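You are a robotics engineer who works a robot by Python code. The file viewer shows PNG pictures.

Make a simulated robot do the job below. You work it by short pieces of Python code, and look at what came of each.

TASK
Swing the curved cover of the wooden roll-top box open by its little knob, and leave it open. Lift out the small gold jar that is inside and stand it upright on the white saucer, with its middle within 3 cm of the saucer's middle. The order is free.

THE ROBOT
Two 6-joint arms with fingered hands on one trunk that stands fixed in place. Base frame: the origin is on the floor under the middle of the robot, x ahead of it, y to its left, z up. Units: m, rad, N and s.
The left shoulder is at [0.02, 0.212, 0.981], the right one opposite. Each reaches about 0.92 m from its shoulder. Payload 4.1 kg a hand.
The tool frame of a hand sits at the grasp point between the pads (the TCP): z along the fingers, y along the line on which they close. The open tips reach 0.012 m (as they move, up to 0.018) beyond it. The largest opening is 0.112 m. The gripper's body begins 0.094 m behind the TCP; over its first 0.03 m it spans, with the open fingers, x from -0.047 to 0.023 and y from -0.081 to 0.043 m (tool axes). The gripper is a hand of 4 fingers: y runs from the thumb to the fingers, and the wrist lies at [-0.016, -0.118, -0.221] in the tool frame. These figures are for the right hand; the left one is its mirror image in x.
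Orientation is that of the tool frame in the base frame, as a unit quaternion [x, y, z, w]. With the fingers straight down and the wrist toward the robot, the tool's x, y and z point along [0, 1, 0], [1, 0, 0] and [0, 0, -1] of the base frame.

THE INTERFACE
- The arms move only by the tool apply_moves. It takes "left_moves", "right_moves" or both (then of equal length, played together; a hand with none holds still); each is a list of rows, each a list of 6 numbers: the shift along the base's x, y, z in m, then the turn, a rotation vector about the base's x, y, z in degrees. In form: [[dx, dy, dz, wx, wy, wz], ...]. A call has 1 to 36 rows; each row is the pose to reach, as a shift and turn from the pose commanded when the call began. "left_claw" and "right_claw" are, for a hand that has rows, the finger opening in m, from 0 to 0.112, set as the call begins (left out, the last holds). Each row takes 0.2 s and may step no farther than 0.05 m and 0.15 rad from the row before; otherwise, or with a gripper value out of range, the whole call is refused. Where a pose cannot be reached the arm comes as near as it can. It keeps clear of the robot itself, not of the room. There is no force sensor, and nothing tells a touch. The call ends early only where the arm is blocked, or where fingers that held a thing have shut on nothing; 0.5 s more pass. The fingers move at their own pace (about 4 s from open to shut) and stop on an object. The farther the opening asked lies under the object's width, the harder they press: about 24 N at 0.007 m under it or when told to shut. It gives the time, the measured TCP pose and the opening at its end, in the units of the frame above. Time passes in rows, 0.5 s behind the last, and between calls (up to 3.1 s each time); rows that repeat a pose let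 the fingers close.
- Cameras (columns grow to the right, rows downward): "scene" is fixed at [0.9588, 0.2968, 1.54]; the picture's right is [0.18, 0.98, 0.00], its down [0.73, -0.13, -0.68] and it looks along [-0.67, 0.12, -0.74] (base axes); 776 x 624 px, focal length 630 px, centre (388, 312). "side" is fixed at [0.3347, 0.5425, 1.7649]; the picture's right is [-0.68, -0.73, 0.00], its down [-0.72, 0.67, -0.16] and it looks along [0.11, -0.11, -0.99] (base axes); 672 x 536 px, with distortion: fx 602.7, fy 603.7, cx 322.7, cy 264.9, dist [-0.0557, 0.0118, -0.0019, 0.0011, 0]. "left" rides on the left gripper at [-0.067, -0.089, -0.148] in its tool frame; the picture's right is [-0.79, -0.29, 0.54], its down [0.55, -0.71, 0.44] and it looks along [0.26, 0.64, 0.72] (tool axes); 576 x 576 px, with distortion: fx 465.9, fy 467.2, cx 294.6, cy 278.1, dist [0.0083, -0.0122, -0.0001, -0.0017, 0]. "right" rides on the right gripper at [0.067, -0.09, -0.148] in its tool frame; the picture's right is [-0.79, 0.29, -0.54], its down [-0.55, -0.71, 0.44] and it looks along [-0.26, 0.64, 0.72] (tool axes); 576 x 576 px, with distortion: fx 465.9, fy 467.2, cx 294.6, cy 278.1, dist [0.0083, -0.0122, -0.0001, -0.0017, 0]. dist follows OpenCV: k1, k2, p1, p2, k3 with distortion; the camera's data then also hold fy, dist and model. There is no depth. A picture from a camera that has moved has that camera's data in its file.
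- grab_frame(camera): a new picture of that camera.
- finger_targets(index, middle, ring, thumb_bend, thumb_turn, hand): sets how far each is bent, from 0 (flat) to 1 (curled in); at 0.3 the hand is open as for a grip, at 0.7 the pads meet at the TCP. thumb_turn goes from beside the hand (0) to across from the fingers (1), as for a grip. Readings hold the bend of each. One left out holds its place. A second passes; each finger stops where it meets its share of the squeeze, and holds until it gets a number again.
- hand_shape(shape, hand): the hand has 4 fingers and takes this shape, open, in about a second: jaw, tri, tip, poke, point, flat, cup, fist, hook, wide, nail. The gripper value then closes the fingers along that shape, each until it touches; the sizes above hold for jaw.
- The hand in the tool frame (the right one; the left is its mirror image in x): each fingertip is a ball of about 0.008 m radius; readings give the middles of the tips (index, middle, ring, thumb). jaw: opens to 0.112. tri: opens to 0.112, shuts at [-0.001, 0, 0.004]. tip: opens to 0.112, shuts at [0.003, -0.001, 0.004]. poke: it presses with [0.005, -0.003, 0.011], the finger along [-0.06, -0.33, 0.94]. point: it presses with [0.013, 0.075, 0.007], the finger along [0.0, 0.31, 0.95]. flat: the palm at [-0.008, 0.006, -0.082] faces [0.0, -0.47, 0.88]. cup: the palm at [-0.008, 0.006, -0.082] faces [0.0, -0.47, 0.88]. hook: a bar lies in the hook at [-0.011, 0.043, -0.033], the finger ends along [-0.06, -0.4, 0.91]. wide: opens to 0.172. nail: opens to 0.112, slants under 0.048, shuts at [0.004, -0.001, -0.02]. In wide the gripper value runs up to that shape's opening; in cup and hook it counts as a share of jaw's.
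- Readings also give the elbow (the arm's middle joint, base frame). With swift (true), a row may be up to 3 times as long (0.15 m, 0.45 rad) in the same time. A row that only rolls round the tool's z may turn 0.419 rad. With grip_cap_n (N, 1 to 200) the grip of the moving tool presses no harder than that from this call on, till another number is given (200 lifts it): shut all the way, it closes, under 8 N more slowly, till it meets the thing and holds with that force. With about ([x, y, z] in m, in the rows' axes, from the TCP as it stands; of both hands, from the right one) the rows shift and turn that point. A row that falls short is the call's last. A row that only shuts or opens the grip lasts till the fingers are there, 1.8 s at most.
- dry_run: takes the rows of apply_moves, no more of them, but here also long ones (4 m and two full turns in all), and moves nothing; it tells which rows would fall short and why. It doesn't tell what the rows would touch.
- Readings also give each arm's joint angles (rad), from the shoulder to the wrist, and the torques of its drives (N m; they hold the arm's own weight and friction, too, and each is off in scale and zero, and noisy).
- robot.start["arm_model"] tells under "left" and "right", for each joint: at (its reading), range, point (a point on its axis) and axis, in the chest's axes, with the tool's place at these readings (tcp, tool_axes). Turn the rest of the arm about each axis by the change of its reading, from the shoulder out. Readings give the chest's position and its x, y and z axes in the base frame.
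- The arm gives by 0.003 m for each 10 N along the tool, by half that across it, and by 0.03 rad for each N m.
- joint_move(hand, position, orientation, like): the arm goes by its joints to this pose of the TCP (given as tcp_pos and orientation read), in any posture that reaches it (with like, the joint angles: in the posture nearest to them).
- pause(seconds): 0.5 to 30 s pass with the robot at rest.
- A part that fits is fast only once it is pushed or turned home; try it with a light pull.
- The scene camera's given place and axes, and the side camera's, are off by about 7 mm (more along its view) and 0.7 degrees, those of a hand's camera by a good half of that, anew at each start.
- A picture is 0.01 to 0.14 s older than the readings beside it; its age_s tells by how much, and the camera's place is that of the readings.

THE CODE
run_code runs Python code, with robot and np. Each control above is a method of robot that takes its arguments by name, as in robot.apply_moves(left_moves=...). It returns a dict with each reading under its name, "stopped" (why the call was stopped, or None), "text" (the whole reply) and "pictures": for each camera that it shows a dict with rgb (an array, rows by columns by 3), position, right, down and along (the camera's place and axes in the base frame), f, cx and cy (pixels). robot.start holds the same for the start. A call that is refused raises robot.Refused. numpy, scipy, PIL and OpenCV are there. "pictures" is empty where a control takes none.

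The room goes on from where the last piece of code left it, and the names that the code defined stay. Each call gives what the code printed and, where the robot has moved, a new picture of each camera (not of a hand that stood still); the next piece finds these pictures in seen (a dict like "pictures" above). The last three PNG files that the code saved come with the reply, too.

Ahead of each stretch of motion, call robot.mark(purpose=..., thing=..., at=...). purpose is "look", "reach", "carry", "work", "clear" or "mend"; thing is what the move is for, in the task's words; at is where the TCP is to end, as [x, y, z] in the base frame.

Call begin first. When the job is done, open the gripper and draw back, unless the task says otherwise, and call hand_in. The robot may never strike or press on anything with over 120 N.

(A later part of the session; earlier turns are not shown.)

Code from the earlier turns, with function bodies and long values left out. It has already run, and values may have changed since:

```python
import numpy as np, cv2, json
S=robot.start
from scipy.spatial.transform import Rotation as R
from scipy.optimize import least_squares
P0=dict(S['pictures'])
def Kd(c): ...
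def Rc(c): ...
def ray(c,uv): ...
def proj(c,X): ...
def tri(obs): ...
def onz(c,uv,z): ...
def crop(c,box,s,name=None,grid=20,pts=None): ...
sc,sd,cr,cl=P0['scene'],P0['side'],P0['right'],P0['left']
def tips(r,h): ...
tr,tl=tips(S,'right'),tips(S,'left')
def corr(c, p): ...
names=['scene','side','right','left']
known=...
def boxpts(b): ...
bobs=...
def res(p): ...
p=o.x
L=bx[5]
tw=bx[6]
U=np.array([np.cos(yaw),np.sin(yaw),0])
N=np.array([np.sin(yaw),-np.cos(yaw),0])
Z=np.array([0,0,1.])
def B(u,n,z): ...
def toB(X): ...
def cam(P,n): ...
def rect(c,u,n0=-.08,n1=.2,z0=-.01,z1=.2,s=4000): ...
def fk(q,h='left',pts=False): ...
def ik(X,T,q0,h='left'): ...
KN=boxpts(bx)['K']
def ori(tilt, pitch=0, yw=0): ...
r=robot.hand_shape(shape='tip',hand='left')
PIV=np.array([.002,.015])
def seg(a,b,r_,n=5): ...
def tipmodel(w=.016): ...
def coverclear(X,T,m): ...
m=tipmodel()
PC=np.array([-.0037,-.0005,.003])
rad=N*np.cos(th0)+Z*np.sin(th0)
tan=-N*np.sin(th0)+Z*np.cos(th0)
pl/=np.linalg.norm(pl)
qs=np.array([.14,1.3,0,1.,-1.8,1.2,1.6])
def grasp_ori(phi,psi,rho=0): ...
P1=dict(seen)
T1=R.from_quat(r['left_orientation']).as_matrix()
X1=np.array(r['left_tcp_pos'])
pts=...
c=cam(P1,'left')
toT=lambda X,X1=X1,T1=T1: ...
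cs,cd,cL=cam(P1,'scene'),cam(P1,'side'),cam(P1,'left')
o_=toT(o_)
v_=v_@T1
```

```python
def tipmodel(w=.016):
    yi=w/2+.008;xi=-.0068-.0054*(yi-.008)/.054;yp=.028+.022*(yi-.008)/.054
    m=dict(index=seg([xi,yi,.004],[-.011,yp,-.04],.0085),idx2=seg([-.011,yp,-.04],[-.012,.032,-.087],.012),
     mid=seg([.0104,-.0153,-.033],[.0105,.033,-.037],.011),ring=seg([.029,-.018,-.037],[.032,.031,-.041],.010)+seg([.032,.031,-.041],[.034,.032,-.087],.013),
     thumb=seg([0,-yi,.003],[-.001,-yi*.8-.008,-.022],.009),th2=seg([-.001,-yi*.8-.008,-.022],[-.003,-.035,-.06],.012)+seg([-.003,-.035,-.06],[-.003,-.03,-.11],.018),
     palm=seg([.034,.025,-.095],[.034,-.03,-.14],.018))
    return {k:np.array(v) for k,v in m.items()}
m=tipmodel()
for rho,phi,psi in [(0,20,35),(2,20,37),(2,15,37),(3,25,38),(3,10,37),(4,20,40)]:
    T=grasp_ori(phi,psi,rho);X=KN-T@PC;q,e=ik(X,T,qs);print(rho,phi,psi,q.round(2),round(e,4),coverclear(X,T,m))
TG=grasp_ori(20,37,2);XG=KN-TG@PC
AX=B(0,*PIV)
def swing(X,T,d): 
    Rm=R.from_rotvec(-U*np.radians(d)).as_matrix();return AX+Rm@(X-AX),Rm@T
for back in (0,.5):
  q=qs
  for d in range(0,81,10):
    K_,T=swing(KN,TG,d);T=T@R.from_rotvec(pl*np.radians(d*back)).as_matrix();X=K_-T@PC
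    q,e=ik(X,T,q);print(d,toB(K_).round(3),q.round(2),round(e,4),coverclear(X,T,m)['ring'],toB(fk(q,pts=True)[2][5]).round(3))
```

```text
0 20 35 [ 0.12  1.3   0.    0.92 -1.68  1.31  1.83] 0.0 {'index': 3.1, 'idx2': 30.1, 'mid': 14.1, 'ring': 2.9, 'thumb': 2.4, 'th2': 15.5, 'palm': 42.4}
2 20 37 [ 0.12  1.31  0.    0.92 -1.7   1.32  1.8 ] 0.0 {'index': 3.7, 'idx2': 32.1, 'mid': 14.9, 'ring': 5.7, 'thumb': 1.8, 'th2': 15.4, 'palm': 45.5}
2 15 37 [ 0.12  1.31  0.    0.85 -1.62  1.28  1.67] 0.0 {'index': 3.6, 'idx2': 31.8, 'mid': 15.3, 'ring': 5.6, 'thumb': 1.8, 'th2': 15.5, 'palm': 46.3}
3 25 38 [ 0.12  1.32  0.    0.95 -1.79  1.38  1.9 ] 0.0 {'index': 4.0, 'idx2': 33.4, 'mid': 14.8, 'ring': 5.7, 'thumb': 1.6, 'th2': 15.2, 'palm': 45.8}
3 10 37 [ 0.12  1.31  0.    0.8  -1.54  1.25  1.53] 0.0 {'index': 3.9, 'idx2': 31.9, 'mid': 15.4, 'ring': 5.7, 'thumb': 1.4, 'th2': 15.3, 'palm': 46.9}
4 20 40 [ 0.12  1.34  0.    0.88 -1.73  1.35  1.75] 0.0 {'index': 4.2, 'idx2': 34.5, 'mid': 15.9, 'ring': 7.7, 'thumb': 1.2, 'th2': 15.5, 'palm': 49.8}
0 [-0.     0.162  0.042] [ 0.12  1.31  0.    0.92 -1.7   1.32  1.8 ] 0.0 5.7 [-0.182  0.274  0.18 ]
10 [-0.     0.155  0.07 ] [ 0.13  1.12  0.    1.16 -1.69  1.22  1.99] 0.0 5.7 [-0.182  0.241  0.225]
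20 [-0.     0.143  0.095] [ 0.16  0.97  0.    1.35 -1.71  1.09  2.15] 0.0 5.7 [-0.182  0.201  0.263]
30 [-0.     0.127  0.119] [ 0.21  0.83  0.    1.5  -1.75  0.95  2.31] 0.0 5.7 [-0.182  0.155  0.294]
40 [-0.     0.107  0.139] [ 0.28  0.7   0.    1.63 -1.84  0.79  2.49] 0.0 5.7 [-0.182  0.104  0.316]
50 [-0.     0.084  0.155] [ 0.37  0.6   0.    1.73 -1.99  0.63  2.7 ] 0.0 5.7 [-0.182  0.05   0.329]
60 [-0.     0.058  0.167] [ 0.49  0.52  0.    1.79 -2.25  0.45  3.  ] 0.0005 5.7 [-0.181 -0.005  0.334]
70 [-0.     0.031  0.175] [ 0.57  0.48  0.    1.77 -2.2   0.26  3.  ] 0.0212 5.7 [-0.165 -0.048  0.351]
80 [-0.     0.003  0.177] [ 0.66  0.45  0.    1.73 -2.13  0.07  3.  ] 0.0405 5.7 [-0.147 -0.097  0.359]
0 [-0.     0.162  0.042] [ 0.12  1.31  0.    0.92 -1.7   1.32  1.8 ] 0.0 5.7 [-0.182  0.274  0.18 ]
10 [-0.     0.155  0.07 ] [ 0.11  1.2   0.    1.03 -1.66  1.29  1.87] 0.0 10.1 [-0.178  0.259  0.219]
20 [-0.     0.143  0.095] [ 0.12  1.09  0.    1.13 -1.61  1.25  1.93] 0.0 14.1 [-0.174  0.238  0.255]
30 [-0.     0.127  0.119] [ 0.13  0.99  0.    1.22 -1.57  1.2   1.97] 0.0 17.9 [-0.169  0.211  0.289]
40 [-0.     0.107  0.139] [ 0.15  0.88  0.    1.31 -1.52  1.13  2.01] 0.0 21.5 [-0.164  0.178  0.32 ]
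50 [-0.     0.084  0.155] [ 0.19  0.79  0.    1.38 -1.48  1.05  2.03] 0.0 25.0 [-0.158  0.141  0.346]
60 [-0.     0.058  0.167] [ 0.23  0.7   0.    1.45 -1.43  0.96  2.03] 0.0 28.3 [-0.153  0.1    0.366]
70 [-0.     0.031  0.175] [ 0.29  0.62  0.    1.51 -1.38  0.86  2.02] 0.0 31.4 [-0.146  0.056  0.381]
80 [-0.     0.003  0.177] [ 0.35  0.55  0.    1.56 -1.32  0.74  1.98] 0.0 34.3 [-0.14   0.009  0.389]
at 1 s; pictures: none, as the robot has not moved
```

```python
from scipy.spatial.transform import Slerp
q,e=ik(XG,TG,qs);print(fk(q,pts=True)[2]);print(fk(np.array(r['right_joint angles']),'right',True)[2]);print(tr)
def pose(r,h='left'): return np.array(r[h+'_tcp_pos']),R.from_quat(r[h+'_orientation']).as_matrix()
CMD={h:pose(S,h) for h in('left','right')}
def rows(path,h='left'):
    X0,T0_=CMD[h]
    return [np.r_[X-X0,np.degrees(R.from_matrix(T@T0_.T).as_rotvec())].tolist() for X,T in path]
def bez(Ps,Ta,Tb,n,rot_end=1.,rot_start=0.,ease=True):
    Ps=np.array(Ps);ts=np.linspace(0,1,400)
    from scipy.special import comb
    k=len(Ps)-1;C=sum(comb(k,i)*((1-ts)**(k-i)*ts**i)[:,None]*Ps[i] for i in range(k+1))
    sl=np.r_[0,np.cumsum(np.linalg.norm(np.diff(C,axis=0),axis=1))]+1e-12*np.arange(400);sl/=sl[-1]
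    s=np.arange(1,n+1)/n
    if ease: s=.35*s+.65*(3*s*s-2*s**3)
    sr=np.clip((s-rot_start)/(rot_end-rot_start),0,1)
    Rs=Slerp([0,1],R.from_matrix([Ta,Tb]))(sr).as_matrix()
    return [(np.array([np.interp(a,sl,C[:,j]) for j in range(3)]),Rs[i]) for i,a in enumerate(s)]
XP=XG+.035*rad+.025*Z
Xs,Ts=CMD['left']
path=bez([Xs,B(-.08,.05,.38),B(0,.22,.25),XP],Ts,TG,22,.95)
q=np.array(r['left_joint angles'])
for X,T in path:
    q,e=ik(X,T,q);P=fk(q,pts=True)[2]
    fa=np.array([P[4]*(1-s)+P[5]*s for s in np.linspace(0,1,20)])
    rh=np.vstack([tr,pose(S,'right')[0]+np.array([[.012,.032,-.087],[.067,-.09,-.148]])@pose(S,'right')[1].T])
    print(toB(X).round(3),q.round(2),round(e,4),min(coverclear(X,T,tipmodel(.05)).values()),np.linalg.norm(fa[:,None]-rh[None],axis=2).min().round(3))
print(robot.dry_run(left_moves=rows(path+[(XG,TG)]))['text'])
```

```text
[[0.02   0.1566 0.8296]
 [0.02   0.2119 0.981 ]
 [0.127  0.2339 1.004 ]
 [0.3862 0.2742 1.0242]
 [0.4789 0.2756 0.9958]
 [0.6675 0.2658 0.9275]
 [0.6786 0.3294 0.9006]]
[[ 0.02   -0.1566  0.8296]
 [ 0.02   -0.2119  0.981 ]
 [ 0.0621 -0.2001  1.0838]
 [ 0.1806 -0.1447  1.312 ]
 [ 0.2432 -0.0708  1.3103]
 [ 0.3973  0.0441  1.2516]
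 [ 0.4282  0.0727  1.1957]]
[[0.5098 0.1873 1.0266]
 [0.5261 0.1707 1.0265]
 [0.5421 0.1543 1.0306]
 [0.4249 0.0922 1.0279]]
[-0.263 -0.263  0.388] [ 0.61 -0.4   0.    1.86 -0.41  0.84  0.19] 0.0 288.9 0.456
[-0.253 -0.246  0.388] [ 0.52 -0.39  0.    1.89 -0.53  0.83  0.34] 0.0 279.7 0.447
[-0.241 -0.226  0.387] [ 0.44 -0.36  0.    1.92 -0.66  0.82  0.5 ] 0.0 268.6 0.433
[-0.228 -0.202  0.385] [ 0.36 -0.33  0.    1.95 -0.8   0.83  0.67] 0.0 255.9 0.413
[-0.212 -0.175  0.382] [ 0.28 -0.27  0.    1.96 -0.93  0.85  0.84] 0.0 242.1 0.388
[-0.195 -0.145  0.378] [ 0.22 -0.2   0.    1.96 -1.04  0.88  0.99] 0.0 226.7 0.361
[-0.177 -0.114  0.373] [ 0.17 -0.12  0.    1.95 -1.14  0.91  1.13] 0.0 209.6 0.333
[-0.158 -0.08   0.366] [ 0.12 -0.03  0.    1.91 -1.23  0.95  1.25] 0.0 192.8 0.306
[-0.139 -0.046  0.357] [ 0.08  0.08  0.    1.86 -1.3   1.    1.34] 0.0 176.6 0.282
[-0.12  -0.011  0.345] [ 0.05  0.19  0.    1.79 -1.35  1.05  1.42] 0.0 161.5 0.259
[-0.101  0.024  0.332] [ 0.03  0.31  0.    1.7  -1.39  1.1   1.48] 0.0 147.5 0.231
[-0.082  0.058  0.315] [ 0.01  0.44  0.    1.59 -1.43  1.15  1.52] 0.0 135.0 0.203
[-0.065  0.09   0.295] [ 0.    0.57  0.    1.47 -1.46  1.19  1.55] 0.0 123.7 0.178
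[-0.049  0.119  0.273] [-0.    0.7   0.    1.34 -1.48  1.24  1.56] 0.0 113.3 0.153
[-0.035  0.145  0.247] [-0.01  0.84  0.    1.2  -1.5   1.27  1.56] 0.0 103.4 0.128
[-0.023  0.166  0.219] [-0.    0.97  0.    1.04 -1.52  1.3   1.55] 0.0 93.6 0.106
[-0.014  0.181  0.189] [ 0.    1.1   0.    0.89 -1.54  1.33  1.53] 0.0 83.5 0.094
[-0.008  0.191  0.16 ] [ 0.01  1.23  0.    0.73 -1.56  1.35  1.5 ] 0.0 73.4 0.071
[-0.004  0.196  0.133] [ 0.02  1.38  0.    0.5  -1.56  1.36  1.43] 0.0 63.8 0.051
[-0.003  0.197  0.11 ] [ 0.04  1.45  0.    0.44 -1.59  1.36  1.44] 0.0022 55.3 0.059
[-0.002  0.196  0.091] [ 0.05  1.47  0.    0.44 -1.6   1.35  1.47] 0.002 48.3 0.069
[-0.002  0.194  0.077] [ 0.06  1.49  0.    0.44 -1.6   1.35  1.49] 0.0015 43.3 0.077
left hand would fall short: row 20, 21 (row 20: the arm is stretched; short by 0.008 m and 0.0 rad; another posture of the arm reaches the last pose)
left fingertips at the last pose, as now bent (base frame): [[0.742, 0.522, 0.814], [0.692, 0.449, 0.817], [0.677, 0.449, 0.825], [0.676, 0.427, 0.762]]
at 1 s; pictures: scene, side
```

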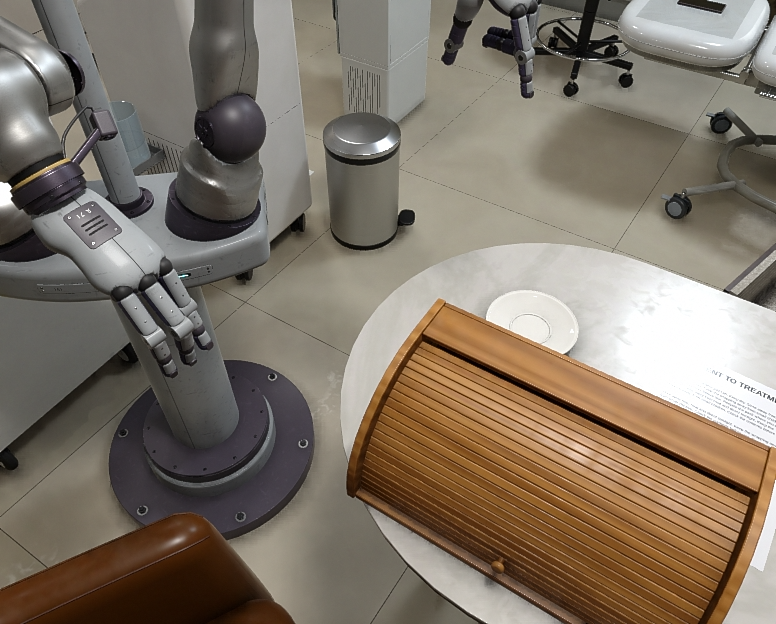

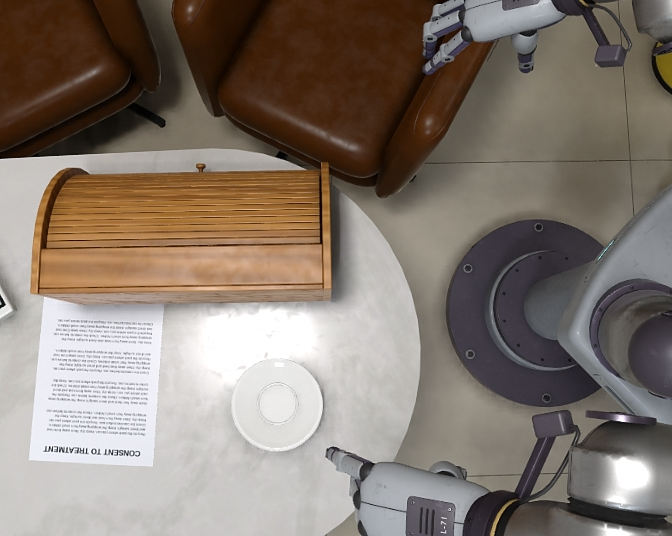

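```python
XP=XG+.014*rad+.028*tan
path=bez([Xs,B(-.08,.03,.37),B(0,.17,.22),XP],Ts,TG,20,1.)
Xr,Tr=CMD['right'];XR=np.array([.47,-.02,1.04]);TR=R.from_euler('z',-12,degrees=True).as_matrix()@Tr
pr=bez([Xr,XR],Tr,TR,12);pr+= [pr[-1]]*8
q=np.array(r['left_joint angles'])
for (X,T),(Xb,Tb) in zip(path,pr):
    q,e=ik(X,T,q);P=fk(q,pts=True)[2]
    fa=np.array([P[3]*(1-s)+P[5]*s for s in np.linspace(0,1,20)])
    rh=Xb+np.array(S['right_fingertips']+[[.012,.032,-.087],[.067,-.09,-.148]])@Tb.T
    print(toB(X).round(3),q.round(2),round(e,4),min(coverclear(X,T,tipmodel(.045)).values()),np.linalg.norm(fa[:,None]-rh[None],axis=2).min().round(3))
print('cam',toB(XG+TG@[-.067,-.089,-.148]))
print(robot.dry_run(left_moves=rows(path+[(XG,TG)]),right_moves=rows(pr+[pr[-1]],'right'))['text'])
```

```text
[-0.262 -0.262  0.388] [ 0.61 -0.4   0.    1.86 -0.42  0.84  0.2 ] 0.0 288.5 0.461
[-0.251 -0.245  0.386] [ 0.52 -0.38  0.    1.9  -0.54  0.82  0.35] 0.0 278.1 0.457
[-0.238 -0.223  0.384] [ 0.43 -0.36  0.    1.93 -0.68  0.81  0.53] 0.0 265.4 0.448
[-0.222 -0.198  0.381] [ 0.36 -0.31  0.    1.96 -0.83  0.82  0.71] 0.0 250.7 0.436
[-0.204 -0.169  0.376] [ 0.29 -0.25  0.    1.97 -0.96  0.83  0.88] 0.0 234.5 0.422
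[-0.185 -0.138  0.369] [ 0.23 -0.17  0.    1.97 -1.09  0.86  1.04] 0.0 215.9 0.408
[-0.165 -0.104  0.361] [ 0.18 -0.08  0.    1.95 -1.2   0.89  1.19] 0.0 195.7 0.394
[-0.143 -0.07   0.35 ] [ 0.14  0.03  0.    1.91 -1.29  0.93  1.31] 0.0 175.3 0.381
[-0.122 -0.035  0.336] [ 0.11  0.14  0.    1.85 -1.36  0.98  1.42] 0.0 155.1 0.37
[-0.101 -0.     0.32 ] [ 0.09  0.27  0.    1.78 -1.42  1.03  1.5 ] 0.0 135.6 0.36
[-0.081  0.033  0.3  ] [ 0.07  0.39  0.    1.69 -1.46  1.08  1.56] 0.0 117.1 0.347
[-0.062  0.065  0.277] [ 0.06  0.52  0.    1.59 -1.5   1.13  1.61] 0.0 99.8 0.332
[-0.046  0.093  0.252] [ 0.05  0.65  0.    1.47 -1.53  1.17  1.64] 0.0 83.8 0.313
[-0.031  0.117  0.223] [ 0.05  0.78  0.    1.36 -1.56  1.21  1.66] 0.0 69.4 0.298
[-0.02   0.137  0.194] [ 0.05  0.9   0.    1.24 -1.58  1.24  1.68] 0.0 56.4 0.281
[-0.011  0.152  0.164] [ 0.06  1.01  0.    1.13 -1.6   1.27  1.69] 0.0 45.1 0.265
[-0.006  0.161  0.136] [ 0.07  1.11  0.    1.03 -1.62  1.29  1.69] 0.0 35.6 0.253
[-0.003  0.167  0.111] [ 0.08  1.19  0.    0.95 -1.64  1.31  1.7 ] 0.0 27.9 0.247
[-0.002  0.169  0.091] [ 0.08  1.25  0.    0.9  -1.66  1.33  1.71] 0.0 22.1 0.244
[-0.002  0.169  0.076] [ 0.09  1.29  0.    0.86 -1.67  1.34  1.73] 0.0 18.2 0.243
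cam [-0.1011  0.3051  0.1048]
every row is in reach
left fingertips at the last pose, as now bent (base frame): [[0.742, 0.522, 0.814], [0.692, 0.449, 0.817], [0.677, 0.449, 0.825], [0.676, 0.427, 0.762]]
right fingertips at the last pose, as now bent (base frame): [[0.519, 0.023, 1.036], [0.532, 0.004, 1.036], [0.543, -0.016, 1.04], [0.416, -0.052, 1.038]]
at 1 s; pictures: scene, side
```

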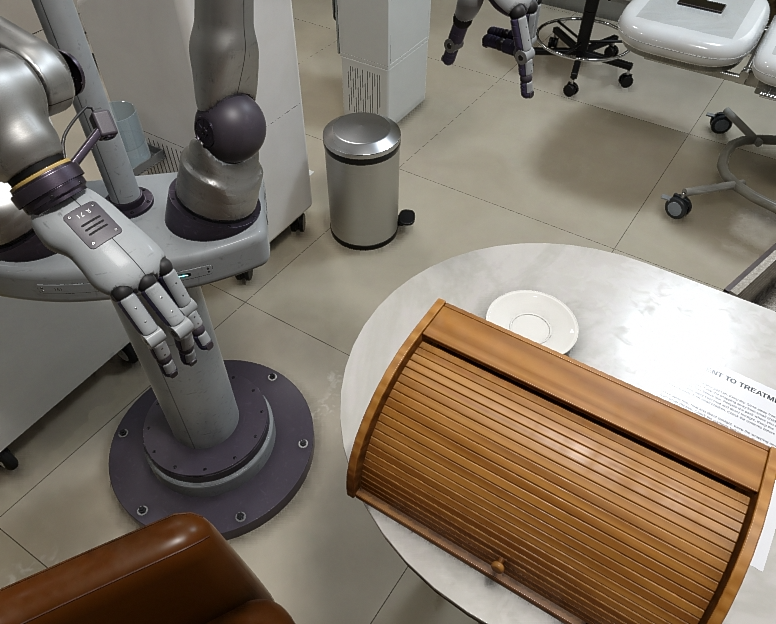

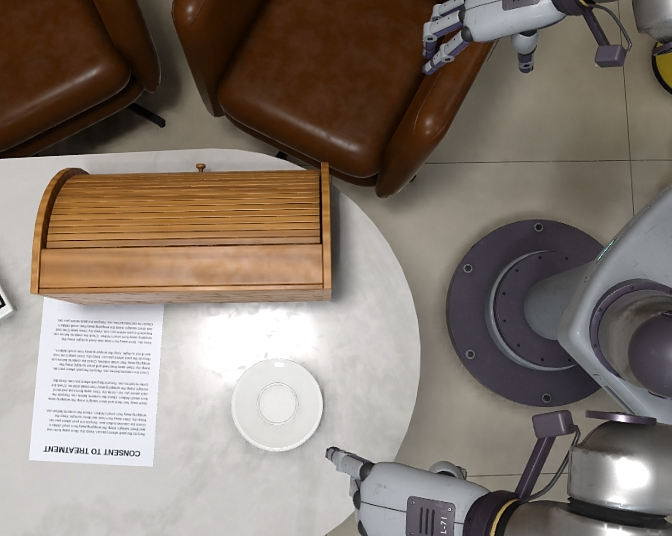

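```python
def go(path=None,pr=None,**kw):
    a={}
    if path is not None: a['left_moves']=rows(path)
    if pr is not None: a['right_moves']=rows(pr,'right')
    r=robot.apply_moves(**a,**kw)
    if path is not None: CMD['left']=path[-1]
    if pr is not None: CMD['right']=pr[-1]
    print('stopped:',r['stopped'])
    print('\n'.join(l for l in r['text'].split('\n') if not l.startswith(('right_','chest'))))
    X,T=pose(r);print('box',toB(X),'err',(X-CMD['left'][0])@np.stack([U,N,Z],1),np.degrees(R.from_matrix(T@CMD['left'][1].T).as_rotvec()))
    return r
robot.mark(purpose='reach',thing='little knob of the roll-top cover',at=XG.round(4).tolist())
r=go(path,pr,left_claw=.036)
```

```text
stopped: None
time_s: 5.4
left_tcp_pos: [0.7118, 0.4682, 0.8218]
left_orientation: [0.196, 0.934, 0.27, -0.125]
left_width: 0.0352
left_shape: tip
left_bend: [0.58, 0.91, 0.94, 0.58, 1.0]
left_fingertips: [[-0.0076, 0.0246, 0.0057], [0.0122, -0.0162, -0.0357], [0.0268, -0.0219, -0.0456], [-0.0002, -0.0267, 0.0028]]
left_joint angles: [0.091, 1.29, 0.0, 0.871, -1.672, 1.337, 1.73]
left_joint torques: [-6.54, -31.11, 0.67, -5.22, -1.1, 1.08, 0.08]
left_elbow: [0.3843, 0.2665, 1.034]
left joints allow a turn about the tool's z of: [1.222, 0.0]
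right joints allow a turn about the tool's z of: [2.269, 0.0]
box [-0.0026  0.1698  0.0747] err [-0.0005  0.0007 -0.0015] [ 0.0709 -0.0869 -0.0398]
at 5 s; pictures: scene, right, left, side
```

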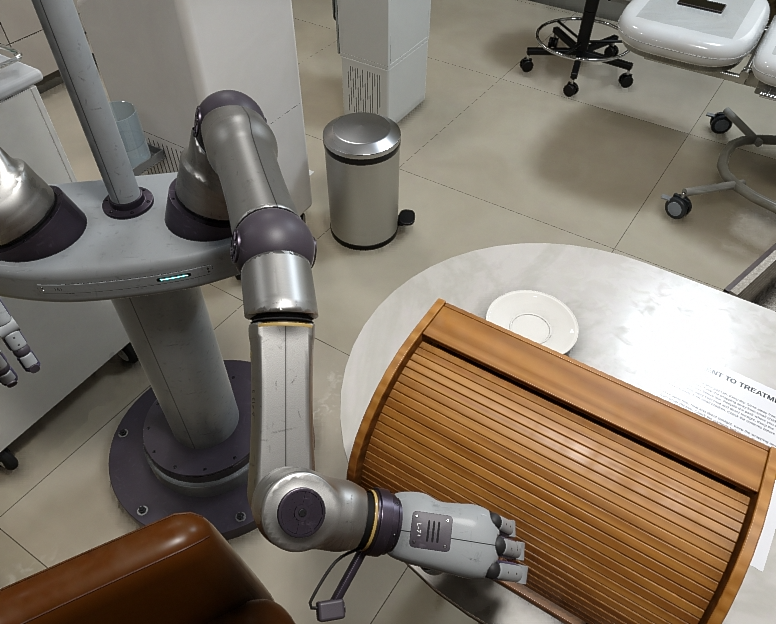

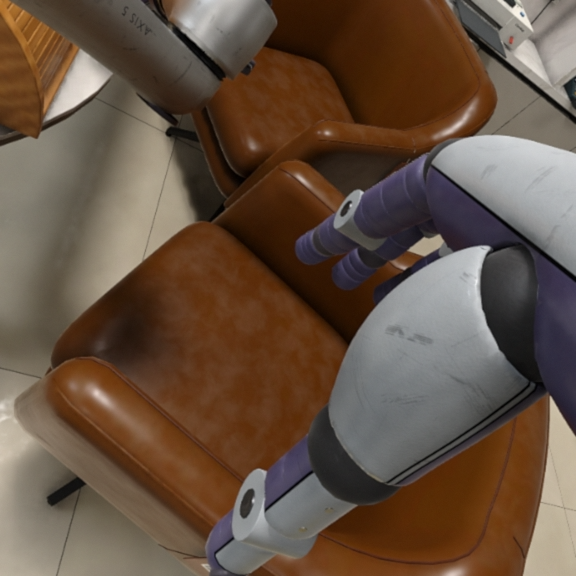

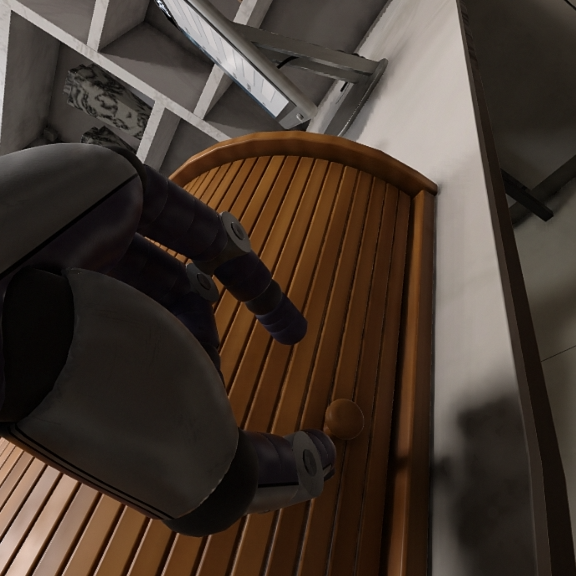

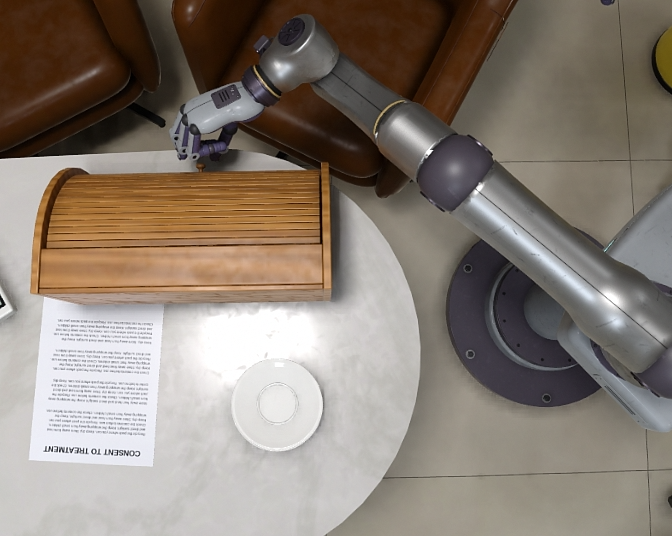

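```python
P2=dict(seen);r2=r
t2=tips(r,'left');pts=np.vstack([t2[[0,3]],KN])
def bright(c,g=.6):
    c=dict(c);c['rgb']=(255*(c['rgb']/255.)**g).astype(np.uint8);return c
c=cam(P2,'left');print(proj(c,pts));crop(bright(c),(240,290,440,510),5,'a.png',20,proj(c,pts))
c=cam(P2,'side');print(proj(c,pts));crop(bright(c),(165,120,235,185),14,'b.png',10,proj(c,pts))
c=cam(P2,'left');pp=[B(L/2+tw,.1645,0),B(L/2,.1645,0)]+[B(L/2-.002,PIV[0]+.1505*np.cos(a),PIV[1]+.1505*np.sin(a)) for a in np.radians(range(0,70,5))]
crop(bright(c),(160,110,460,230),4,'c.png',20,proj(c,pp))
```

```text
[[290.0584 329.1265]
 [311.071  452.8902]
 [344.1047 422.405 ]]
[[181.825  155.1719]
 [213.3459 155.0722]
 [200.6236 165.8984]]
at 5 s; pictures: a.png, b.png, c.png
```

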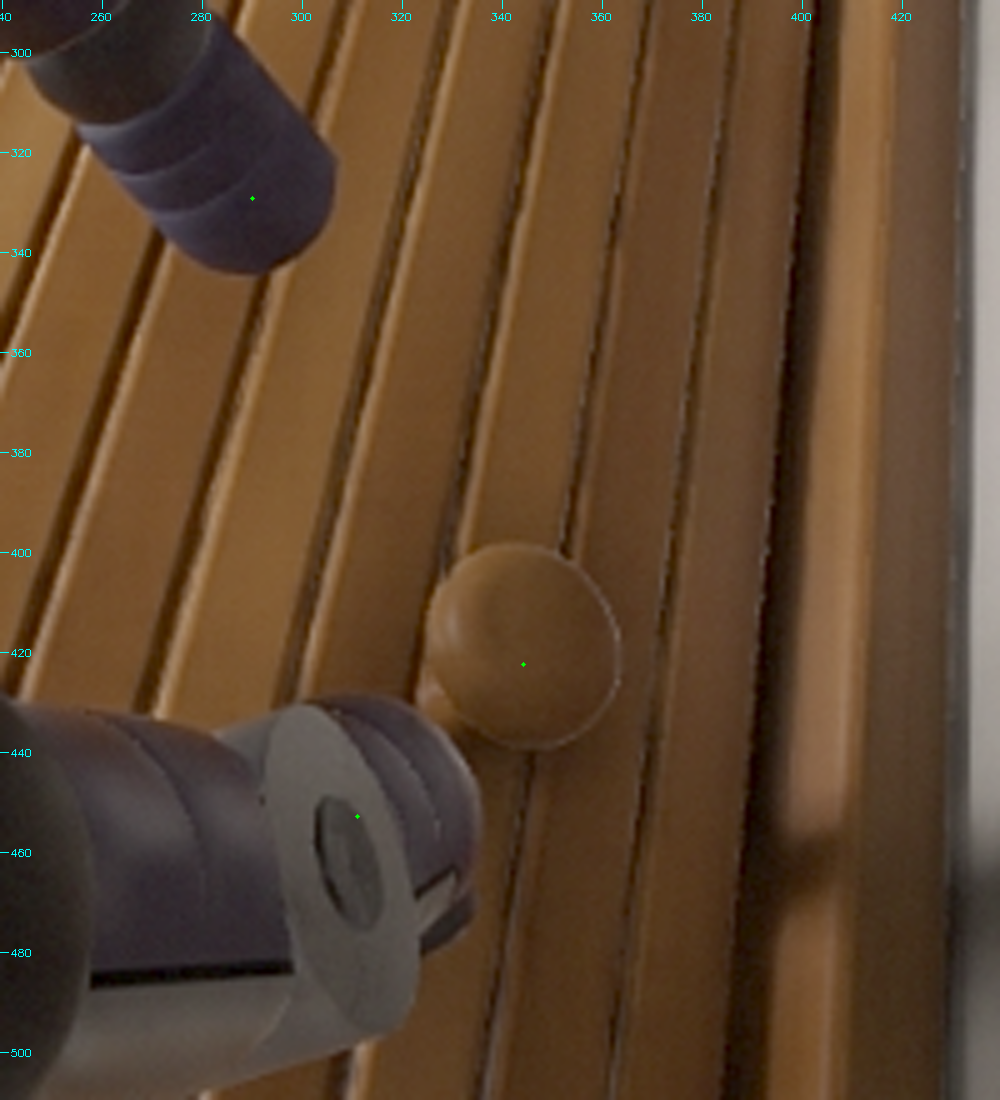

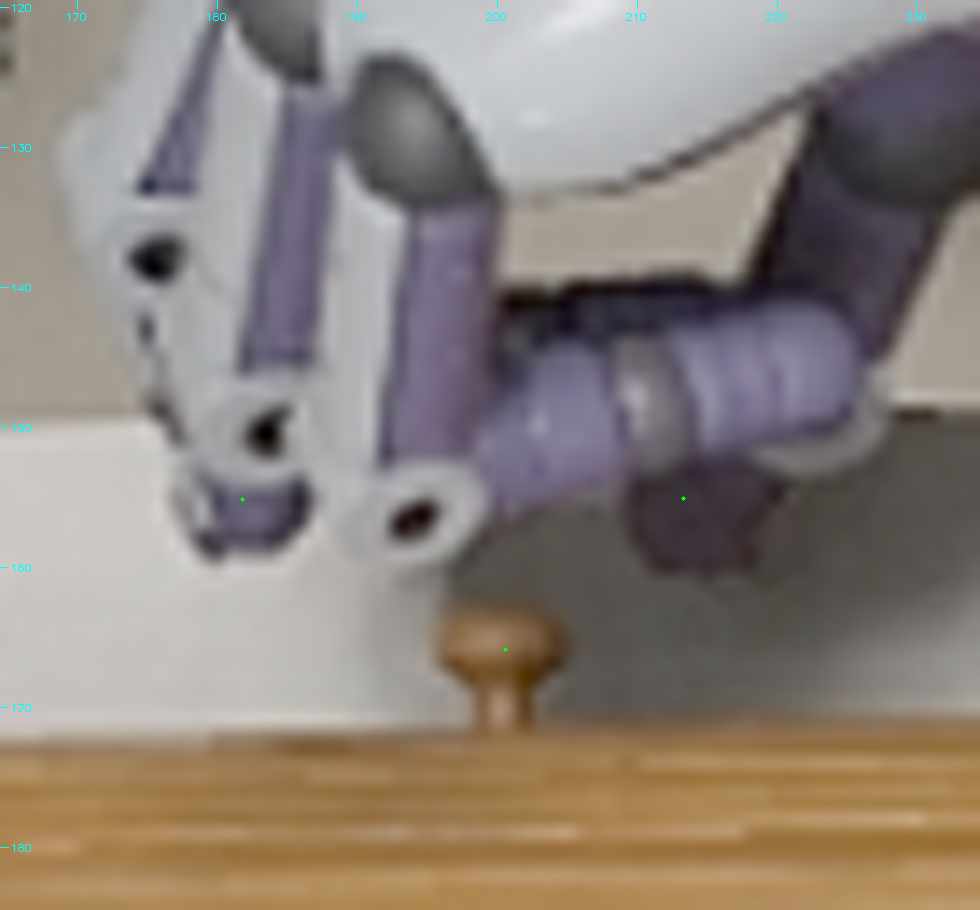

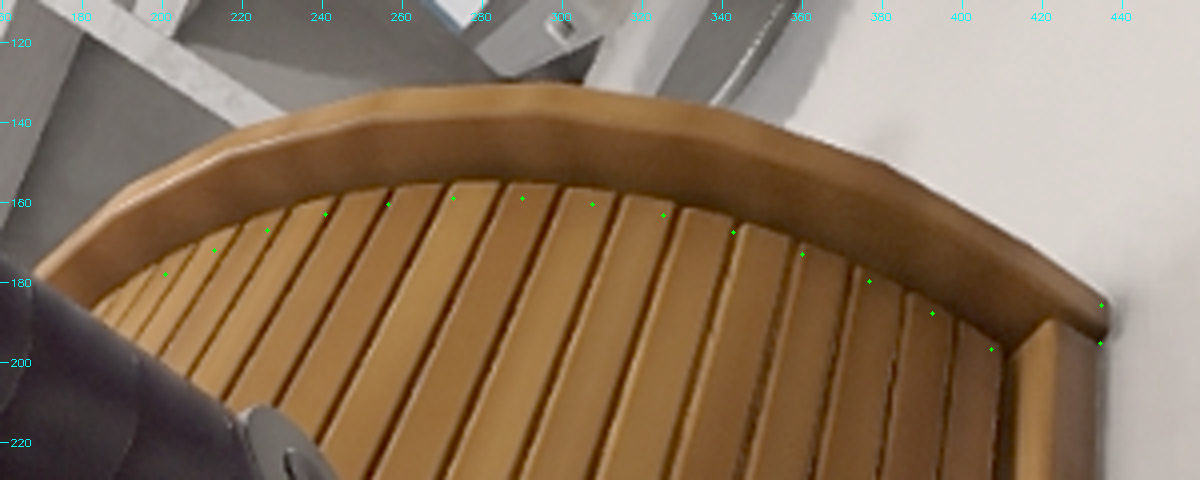

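```python
l2,s2=P2['left'],P2['side']
known+= [('left',l2,t2[0],(289,326.5)),('left',l2,t2[3],(313,452)),('side',s2,t2[0],(182,154.5)),('side',s2,t2[3],(214,155.5))]
bobs+=[('left',l2,'K',(344.3,418.8))]
gl=[(410,196),(398.5,189),(386,182),(373,175.5),(359,170),(344.5,165),(329.5,161),(314,157.5),(299,155.5),(285,154.5),(271.5,154.5),(257.5,156),(244.5,158.5),(232,161.5),(220.5,165.5)]
gn=[(372,142),(416,146),(460,153),(503,164),(546,178),(588,196),(625,215),(660,235),(695,262),(730,290),(765,318),(795,350),(823,385),(845,420),(867,462),(884,502),(898,545),(912,590)]
gf=[(375,142),(418,147),(462,153),(504,162),(547,175),(588,190),(627,208),(664,231),(700,256),(735,285),(765,317),(795,348),(822,383)]
c0=cam(P0,'scene')
gn_=[proj(c0,B(-L/2+.002,-.08+x/4000,.2-y/4000))[0] for x,y in gn];gf_=[proj(c0,B(L/2-.002,-.08+x/4000,.2-y/4000))[0] for x,y in gf]
def res2(p,ns):
    r=list(res(p[:46]));pn,pz,Rr,a0,da,gap=p[46:];b=p[24:37]
    u=np.array([np.cos(b[2]),np.sin(b[2]),0]);n=np.array([u[1],-u[0],0]);O_=np.array([b[0],b[1],b[3]])
    g=lambda s,k:O_+s*(b[5]/2-gap)*u+np.outer(pn+Rr*np.cos(a0+da*k),n)+np.outer(pz+Rr*np.sin(a0+da*k),Z)
    cS=corr(sc,p[0:6]);cL=corr(l2,p[18:24])
    r+=list((proj(cL,g(1,np.arange(len(gl))))-gl).ravel())
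    r+=list((proj(cS,g(-1,ns-1-np.arange(len(gn_))))-gn_).ravel())
    r+=list((proj(cS,g(1,ns-1-np.arange(len(gf_))))-gf_).ravel())
    return np.array(r)
best=None
for ns in (21,22):
    o2=least_squares(res2,np.r_[p[:46],.002,.014,.152,0,np.radians(4.2),.002],x_scale=.01,args=(ns,))
    print(ns,o2.cost,o2.x[24:37],o2.x[46:],np.degrees(o2.x[49:51]))
    if best is None or o2.cost<best.cost: best=o2
print(np.sqrt(np.diag(np.linalg.inv(best.jac.T@best.jac)))[46:]);print(boxpts(best.x[24:37])['K'],KN)
```

```text
21 63.652530090312695 [ 0.5904  0.5874  0.8276  0.7433  0.177   0.4082  0.0121  0.0578  0.065   0.1665  0.1628  0.0466 -0.002 ] [ 0.008   0.024   0.1407 -0.0656  0.0799  0.0014] [-3.7611  4.5785]
22 18.361145832952403 [0.5885 0.585  0.8306 0.7473 0.1766 0.4037 0.0126 0.0573 0.0644 0.1644 0.1621 0.0424 0.0002] [ 0.0073  0.0199  0.1465 -0.0458  0.0746  0.0025] [-2.6258  4.2738]
[0.0026 0.0022 0.0029 0.0133 0.0015 0.0005]
[0.7083 0.4757 0.7898] [0.7076 0.4754 0.7894]
at 5 s; pictures: none, as the robot has not moved
```

```python
p=best.x;CC={n:p[6*i:6*i+6] for i,n in enumerate(names)}
bx=p[24:37].copy();yaw=bx[2];ZT=bx[3];L=bx[5];tw=bx[6]
U=np.array([np.cos(yaw),np.sin(yaw),0]);N=np.array([np.sin(yaw),-np.cos(yaw),0]);O=np.array([bx[0],bx[1],ZT]);SAUCER=p[37:40].copy()
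KN=boxpts(bx)['K'];PIV=np.array([.005,.018]);AX=B(0,*PIV)
PC=np.array([-.0035,-.001,.0025])
XG=KN-TG@PC+.0003*rad+.0008*Z
path=bez([XP,XG+.012*tan+.003*rad,XG],TG,TG,4)
r=go(path,left_claw=.028)
P3=r['pictures'];print(P3.keys())
```

```text
stopped: None
time_s: 6.7
left_tcp_pos: [0.7056, 0.4756, 0.7947]
left_orientation: [0.196, 0.934, 0.269, -0.126]
left_width: 0.0265
left_shape: tip
left_bend: [0.6, 0.91, 0.94, 0.6, 1.0]
left_fingertips: [[-0.0077, 0.0211, 0.0045], [0.0122, -0.0162, -0.0357], [0.0263, -0.0207, -0.0444], [0.0008, -0.0236, 0.0028]]
left_joint angles: [0.12, 1.306, 0.0, 0.916, -1.705, 1.319, 1.796]
left_joint torques: [-6.25, -30.93, 0.7, -5.29, -0.96, 1.07, 0.02]
left_elbow: [0.3827, 0.2749, 1.0226]
left joints allow a turn about the tool's z of: [1.222, -0.175]
box [-0.0018  0.1602  0.0474] err [-0.0007 -0.0002  0.0004] [-0.0137  0.0427  0.0055]
dict_keys([])
at 7 s; pictures: scene, left, side
```

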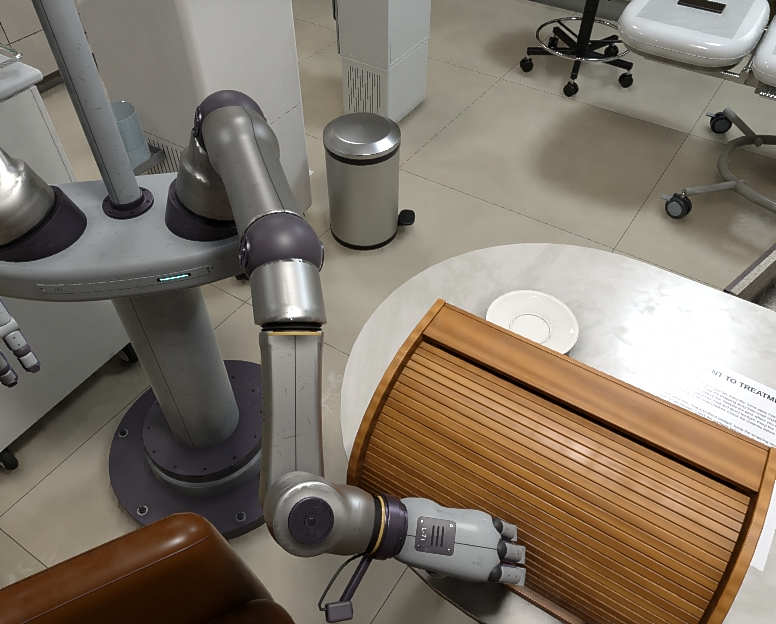

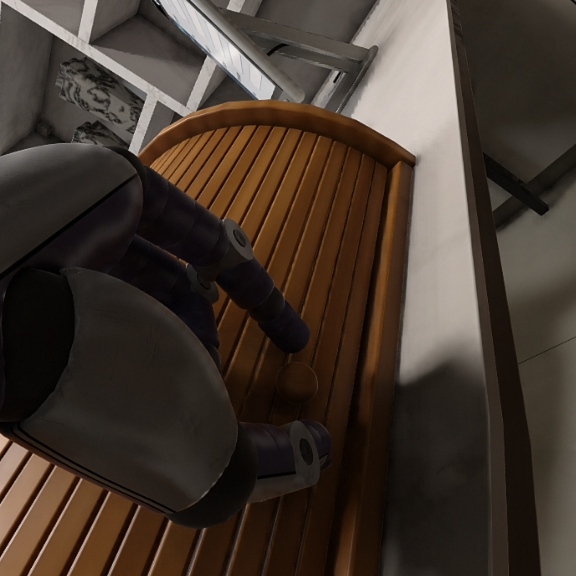

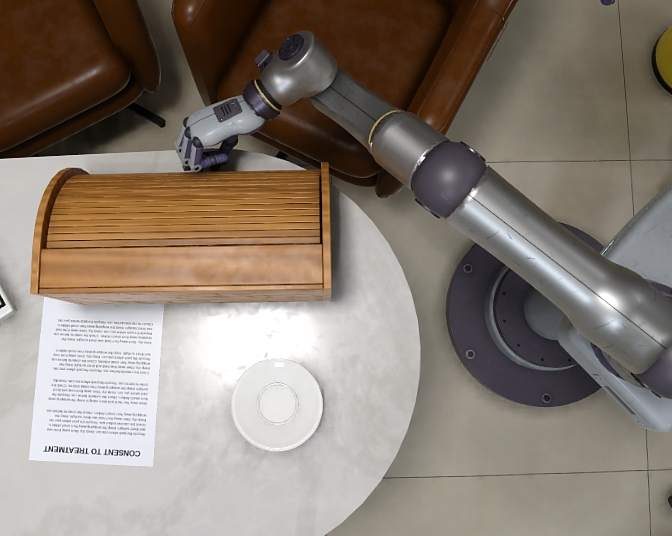

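```python
P3=dict(seen);r3=r
r=go([CMD['left']],left_claw=0.0,grip_cap_n=12)
print(toB(tips(r,'left')),toB(KN))
f=robot.grab_frame(camera='left')['pictures'];c=cam(f,'left')
crop(bright(c),(220,290,400,500),5,'a.png',20,proj(c,np.vstack([tips(r,'left')[[0,3]],KN])))
```

```text
stopped: None
time_s: 8.2
left_tcp_pos: [0.7066, 0.4778, 0.794]
left_orientation: [0.196, 0.934, 0.27, -0.125]
left_width: 0.0103
left_shape: tip
left_bend: [0.67, 0.94, 0.98, 0.66, 1.0]
left_fingertips: [[-0.007, 0.0103, 0.0048], [0.0111, -0.0163, -0.0412], [0.0273, -0.0235, -0.0543], [0.0002, -0.014, 0.003]]
left_joint angles: [0.12, 1.307, 0.0, 0.915, -1.705, 1.318, 1.796]
left_joint torques: [-7.08, -30.85, 0.72, -4.87, -0.99, 1.26, 0.05]
left_elbow: [0.3847, 0.2736, 1.0236]
left joints allow a turn about the tool's z of: [1.222, -0.175]
box [0.0005 0.1595 0.0467] err [ 0.0016 -0.0009 -0.0003] [ 0.0709 -0.0869 -0.0398]
[[ 0.0137  0.1611  0.045 ]
 [-0.0311  0.1725  0.0769]
 [-0.0477  0.1662  0.0899]
 [-0.0107  0.1607  0.0379]] [0.0002 0.1621 0.0424]
at 8 s; pictures: scene, left, side, a.png
```

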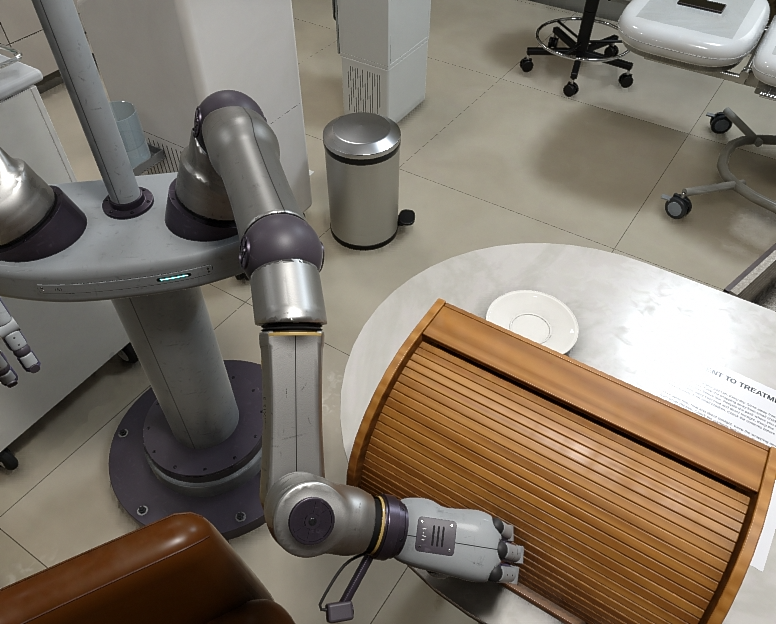

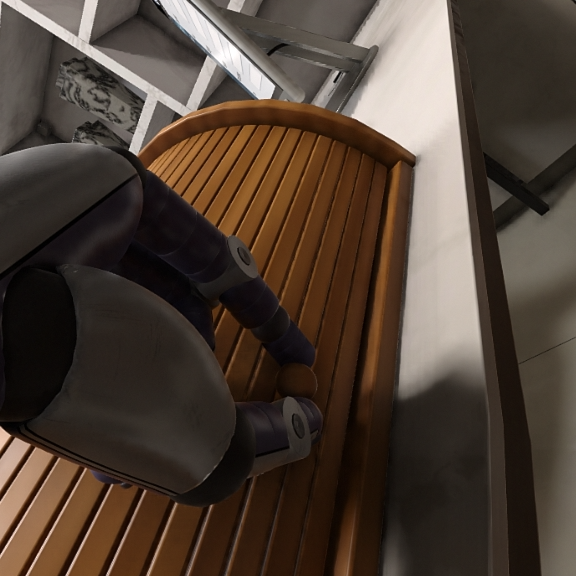

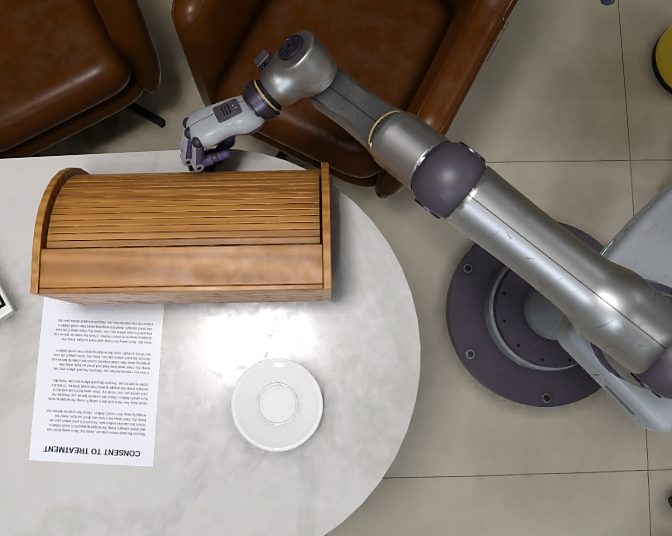

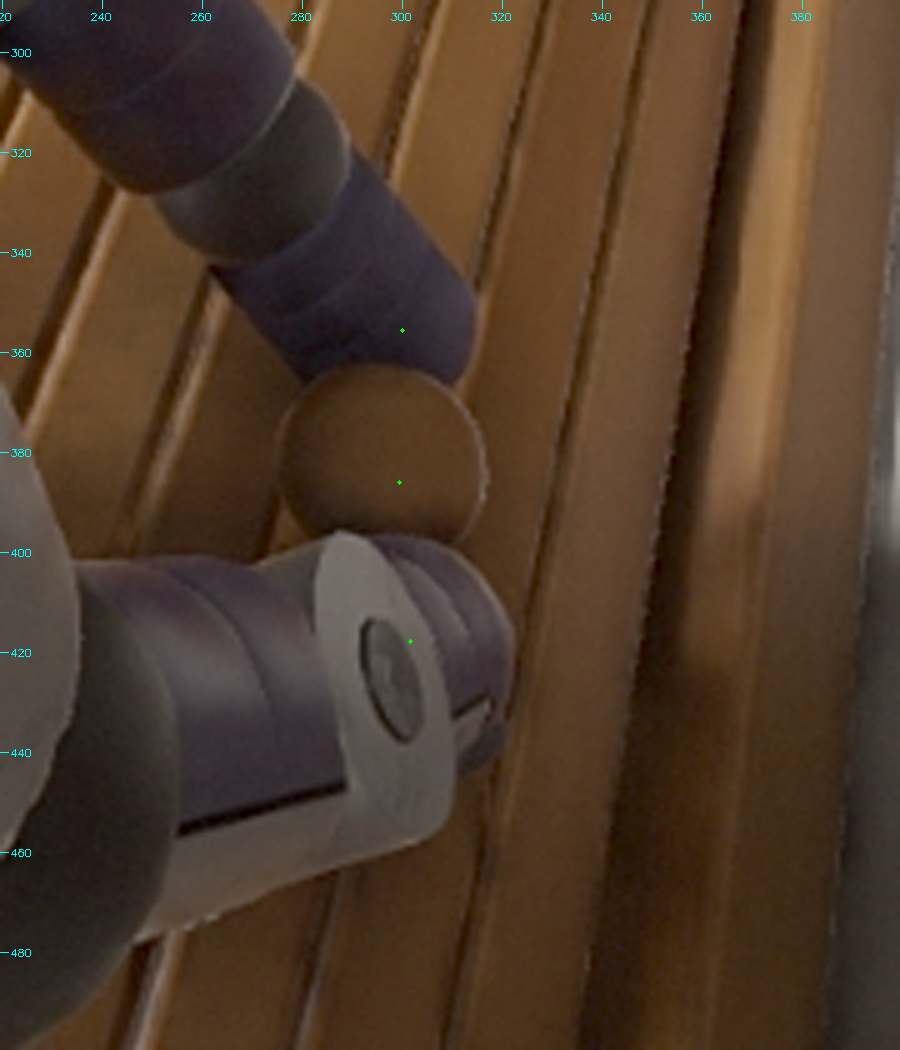

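```python
pl=np.array([-.0072,.0243,.0018]);pl/=np.linalg.norm(pl)
KC=XG+TG@PC
def sw(d,back=.4):
    K_,T=swing(KC,TG,d);T=T@R.from_rotvec(pl*np.radians(d*back)).as_matrix();return K_-T@PC,T
print(robot.dry_run(left_moves=rows([sw(d) for d in range(4,81,4)]))['text'])
robot.mark(purpose='work',thing='curved cover of the roll-top box, by its knob',at=sw(76)[0].round(4).tolist())
r=go([sw(d) for d in (1.5,4,7.5,11.5,15.5,19.5,23.5,27.5,31.5,35,38,40)])
```

```text
every row is in reach
left fingertips at the last pose, as now bent (base frame): [[0.6, 0.591, 0.924], [0.562, 0.569, 0.959], [0.541, 0.565, 0.966], [0.589, 0.568, 0.923]]
stopped: None
time_s: 11.1
left_tcp_pos: [0.6658, 0.5137, 0.8893]
left_orientation: [0.135, 0.98, 0.143, 0.04]
left_width: 0.0094
left_shape: tip
left_bend: [0.67, 1.0, 1.0, 0.65, 1.0]
left_fingertips: [[-0.007, 0.0103, 0.0048], [0.0117, -0.0195, -0.0542], [0.0269, -0.0238, -0.0625], [0.0009, -0.0146, 0.0024]]
left_joint angles: [0.175, 0.838, 0.0, 1.4, -1.597, 1.054, 2.117]
left_joint torques: [-5.49, -28.5, 0.67, -5.3, -1.0, 1.05, 0.0]
left_elbow: [0.3154, 0.3386, 1.1695]
left joints allow a turn about the tool's z of: [1.222, -0.524]
box [-0.0005  0.1051  0.142 ] err [ 0.0008 -0.0009  0.0008] [-0.3339 -0.3066 -0.0118]
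at 11 s; pictures: scene, left, side
```

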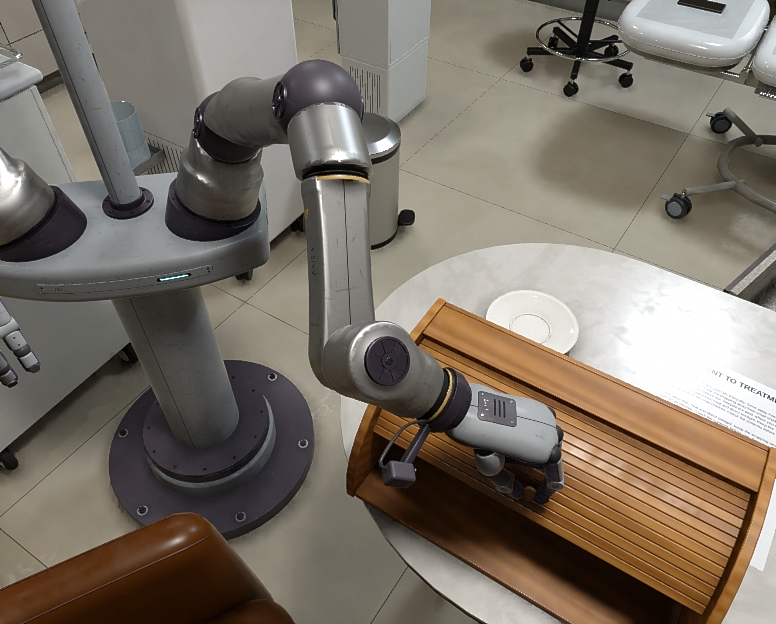

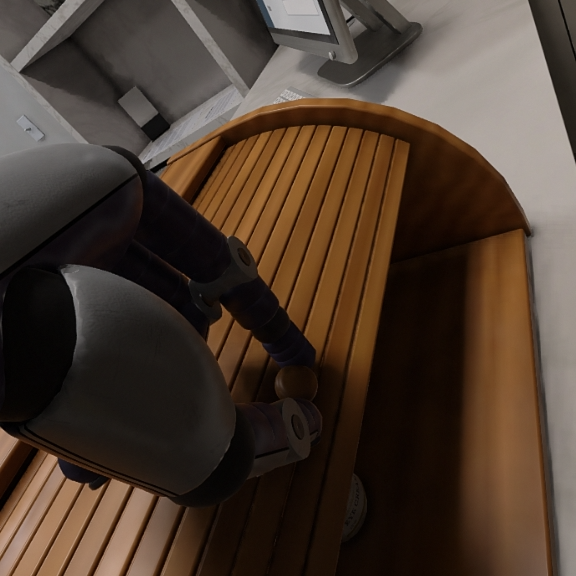

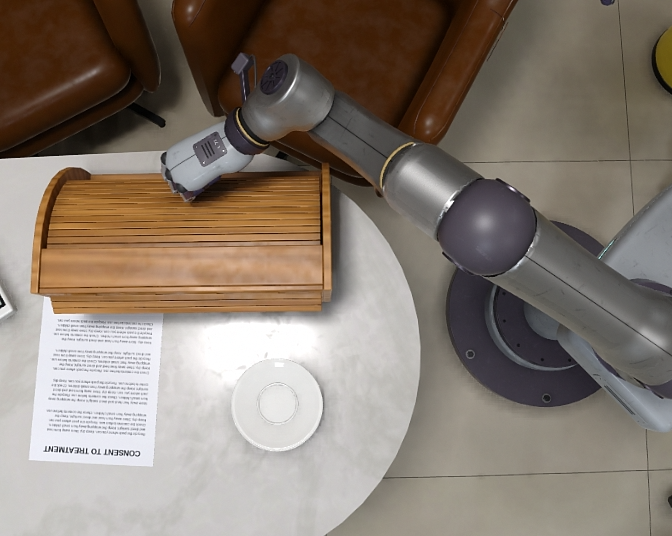

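```python
P4=dict(seen);r4=r
r=go([sw(d) for d in (42,45,49,53,57,61,64,66.5,68)])
```

```text
stopped: None
time_s: 13.2
left_tcp_pos: [0.6149, 0.5589, 0.9232]
left_orientation: [0.098, 0.984, 0.045, 0.143]
left_width: 0.0097
left_shape: tip
left_bend: [0.67, 1.0, 1.0, 0.65, 1.0]
left_fingertips: [[-0.007, 0.0103, 0.0048], [0.0117, -0.0195, -0.0542], [0.0269, -0.0238, -0.0625], [0.001, -0.0142, 0.003]]
left_joint angles: [0.318, 0.583, 0.0, 1.627, -1.567, 0.757, 2.248]
left_joint torques: [-4.53, -26.46, 0.63, -5.87, -0.79, 0.53, -0.01]
left_elbow: [0.2431, 0.3795, 1.2276]
left joints allow a turn about the tool's z of: [0.698, -0.873]
box [-0.0014  0.0371  0.1759] err [-0.0002  0.0004  0.0009] [0.215  0.1149 0.1061]
at 13 s; pictures: scene, left, side
```

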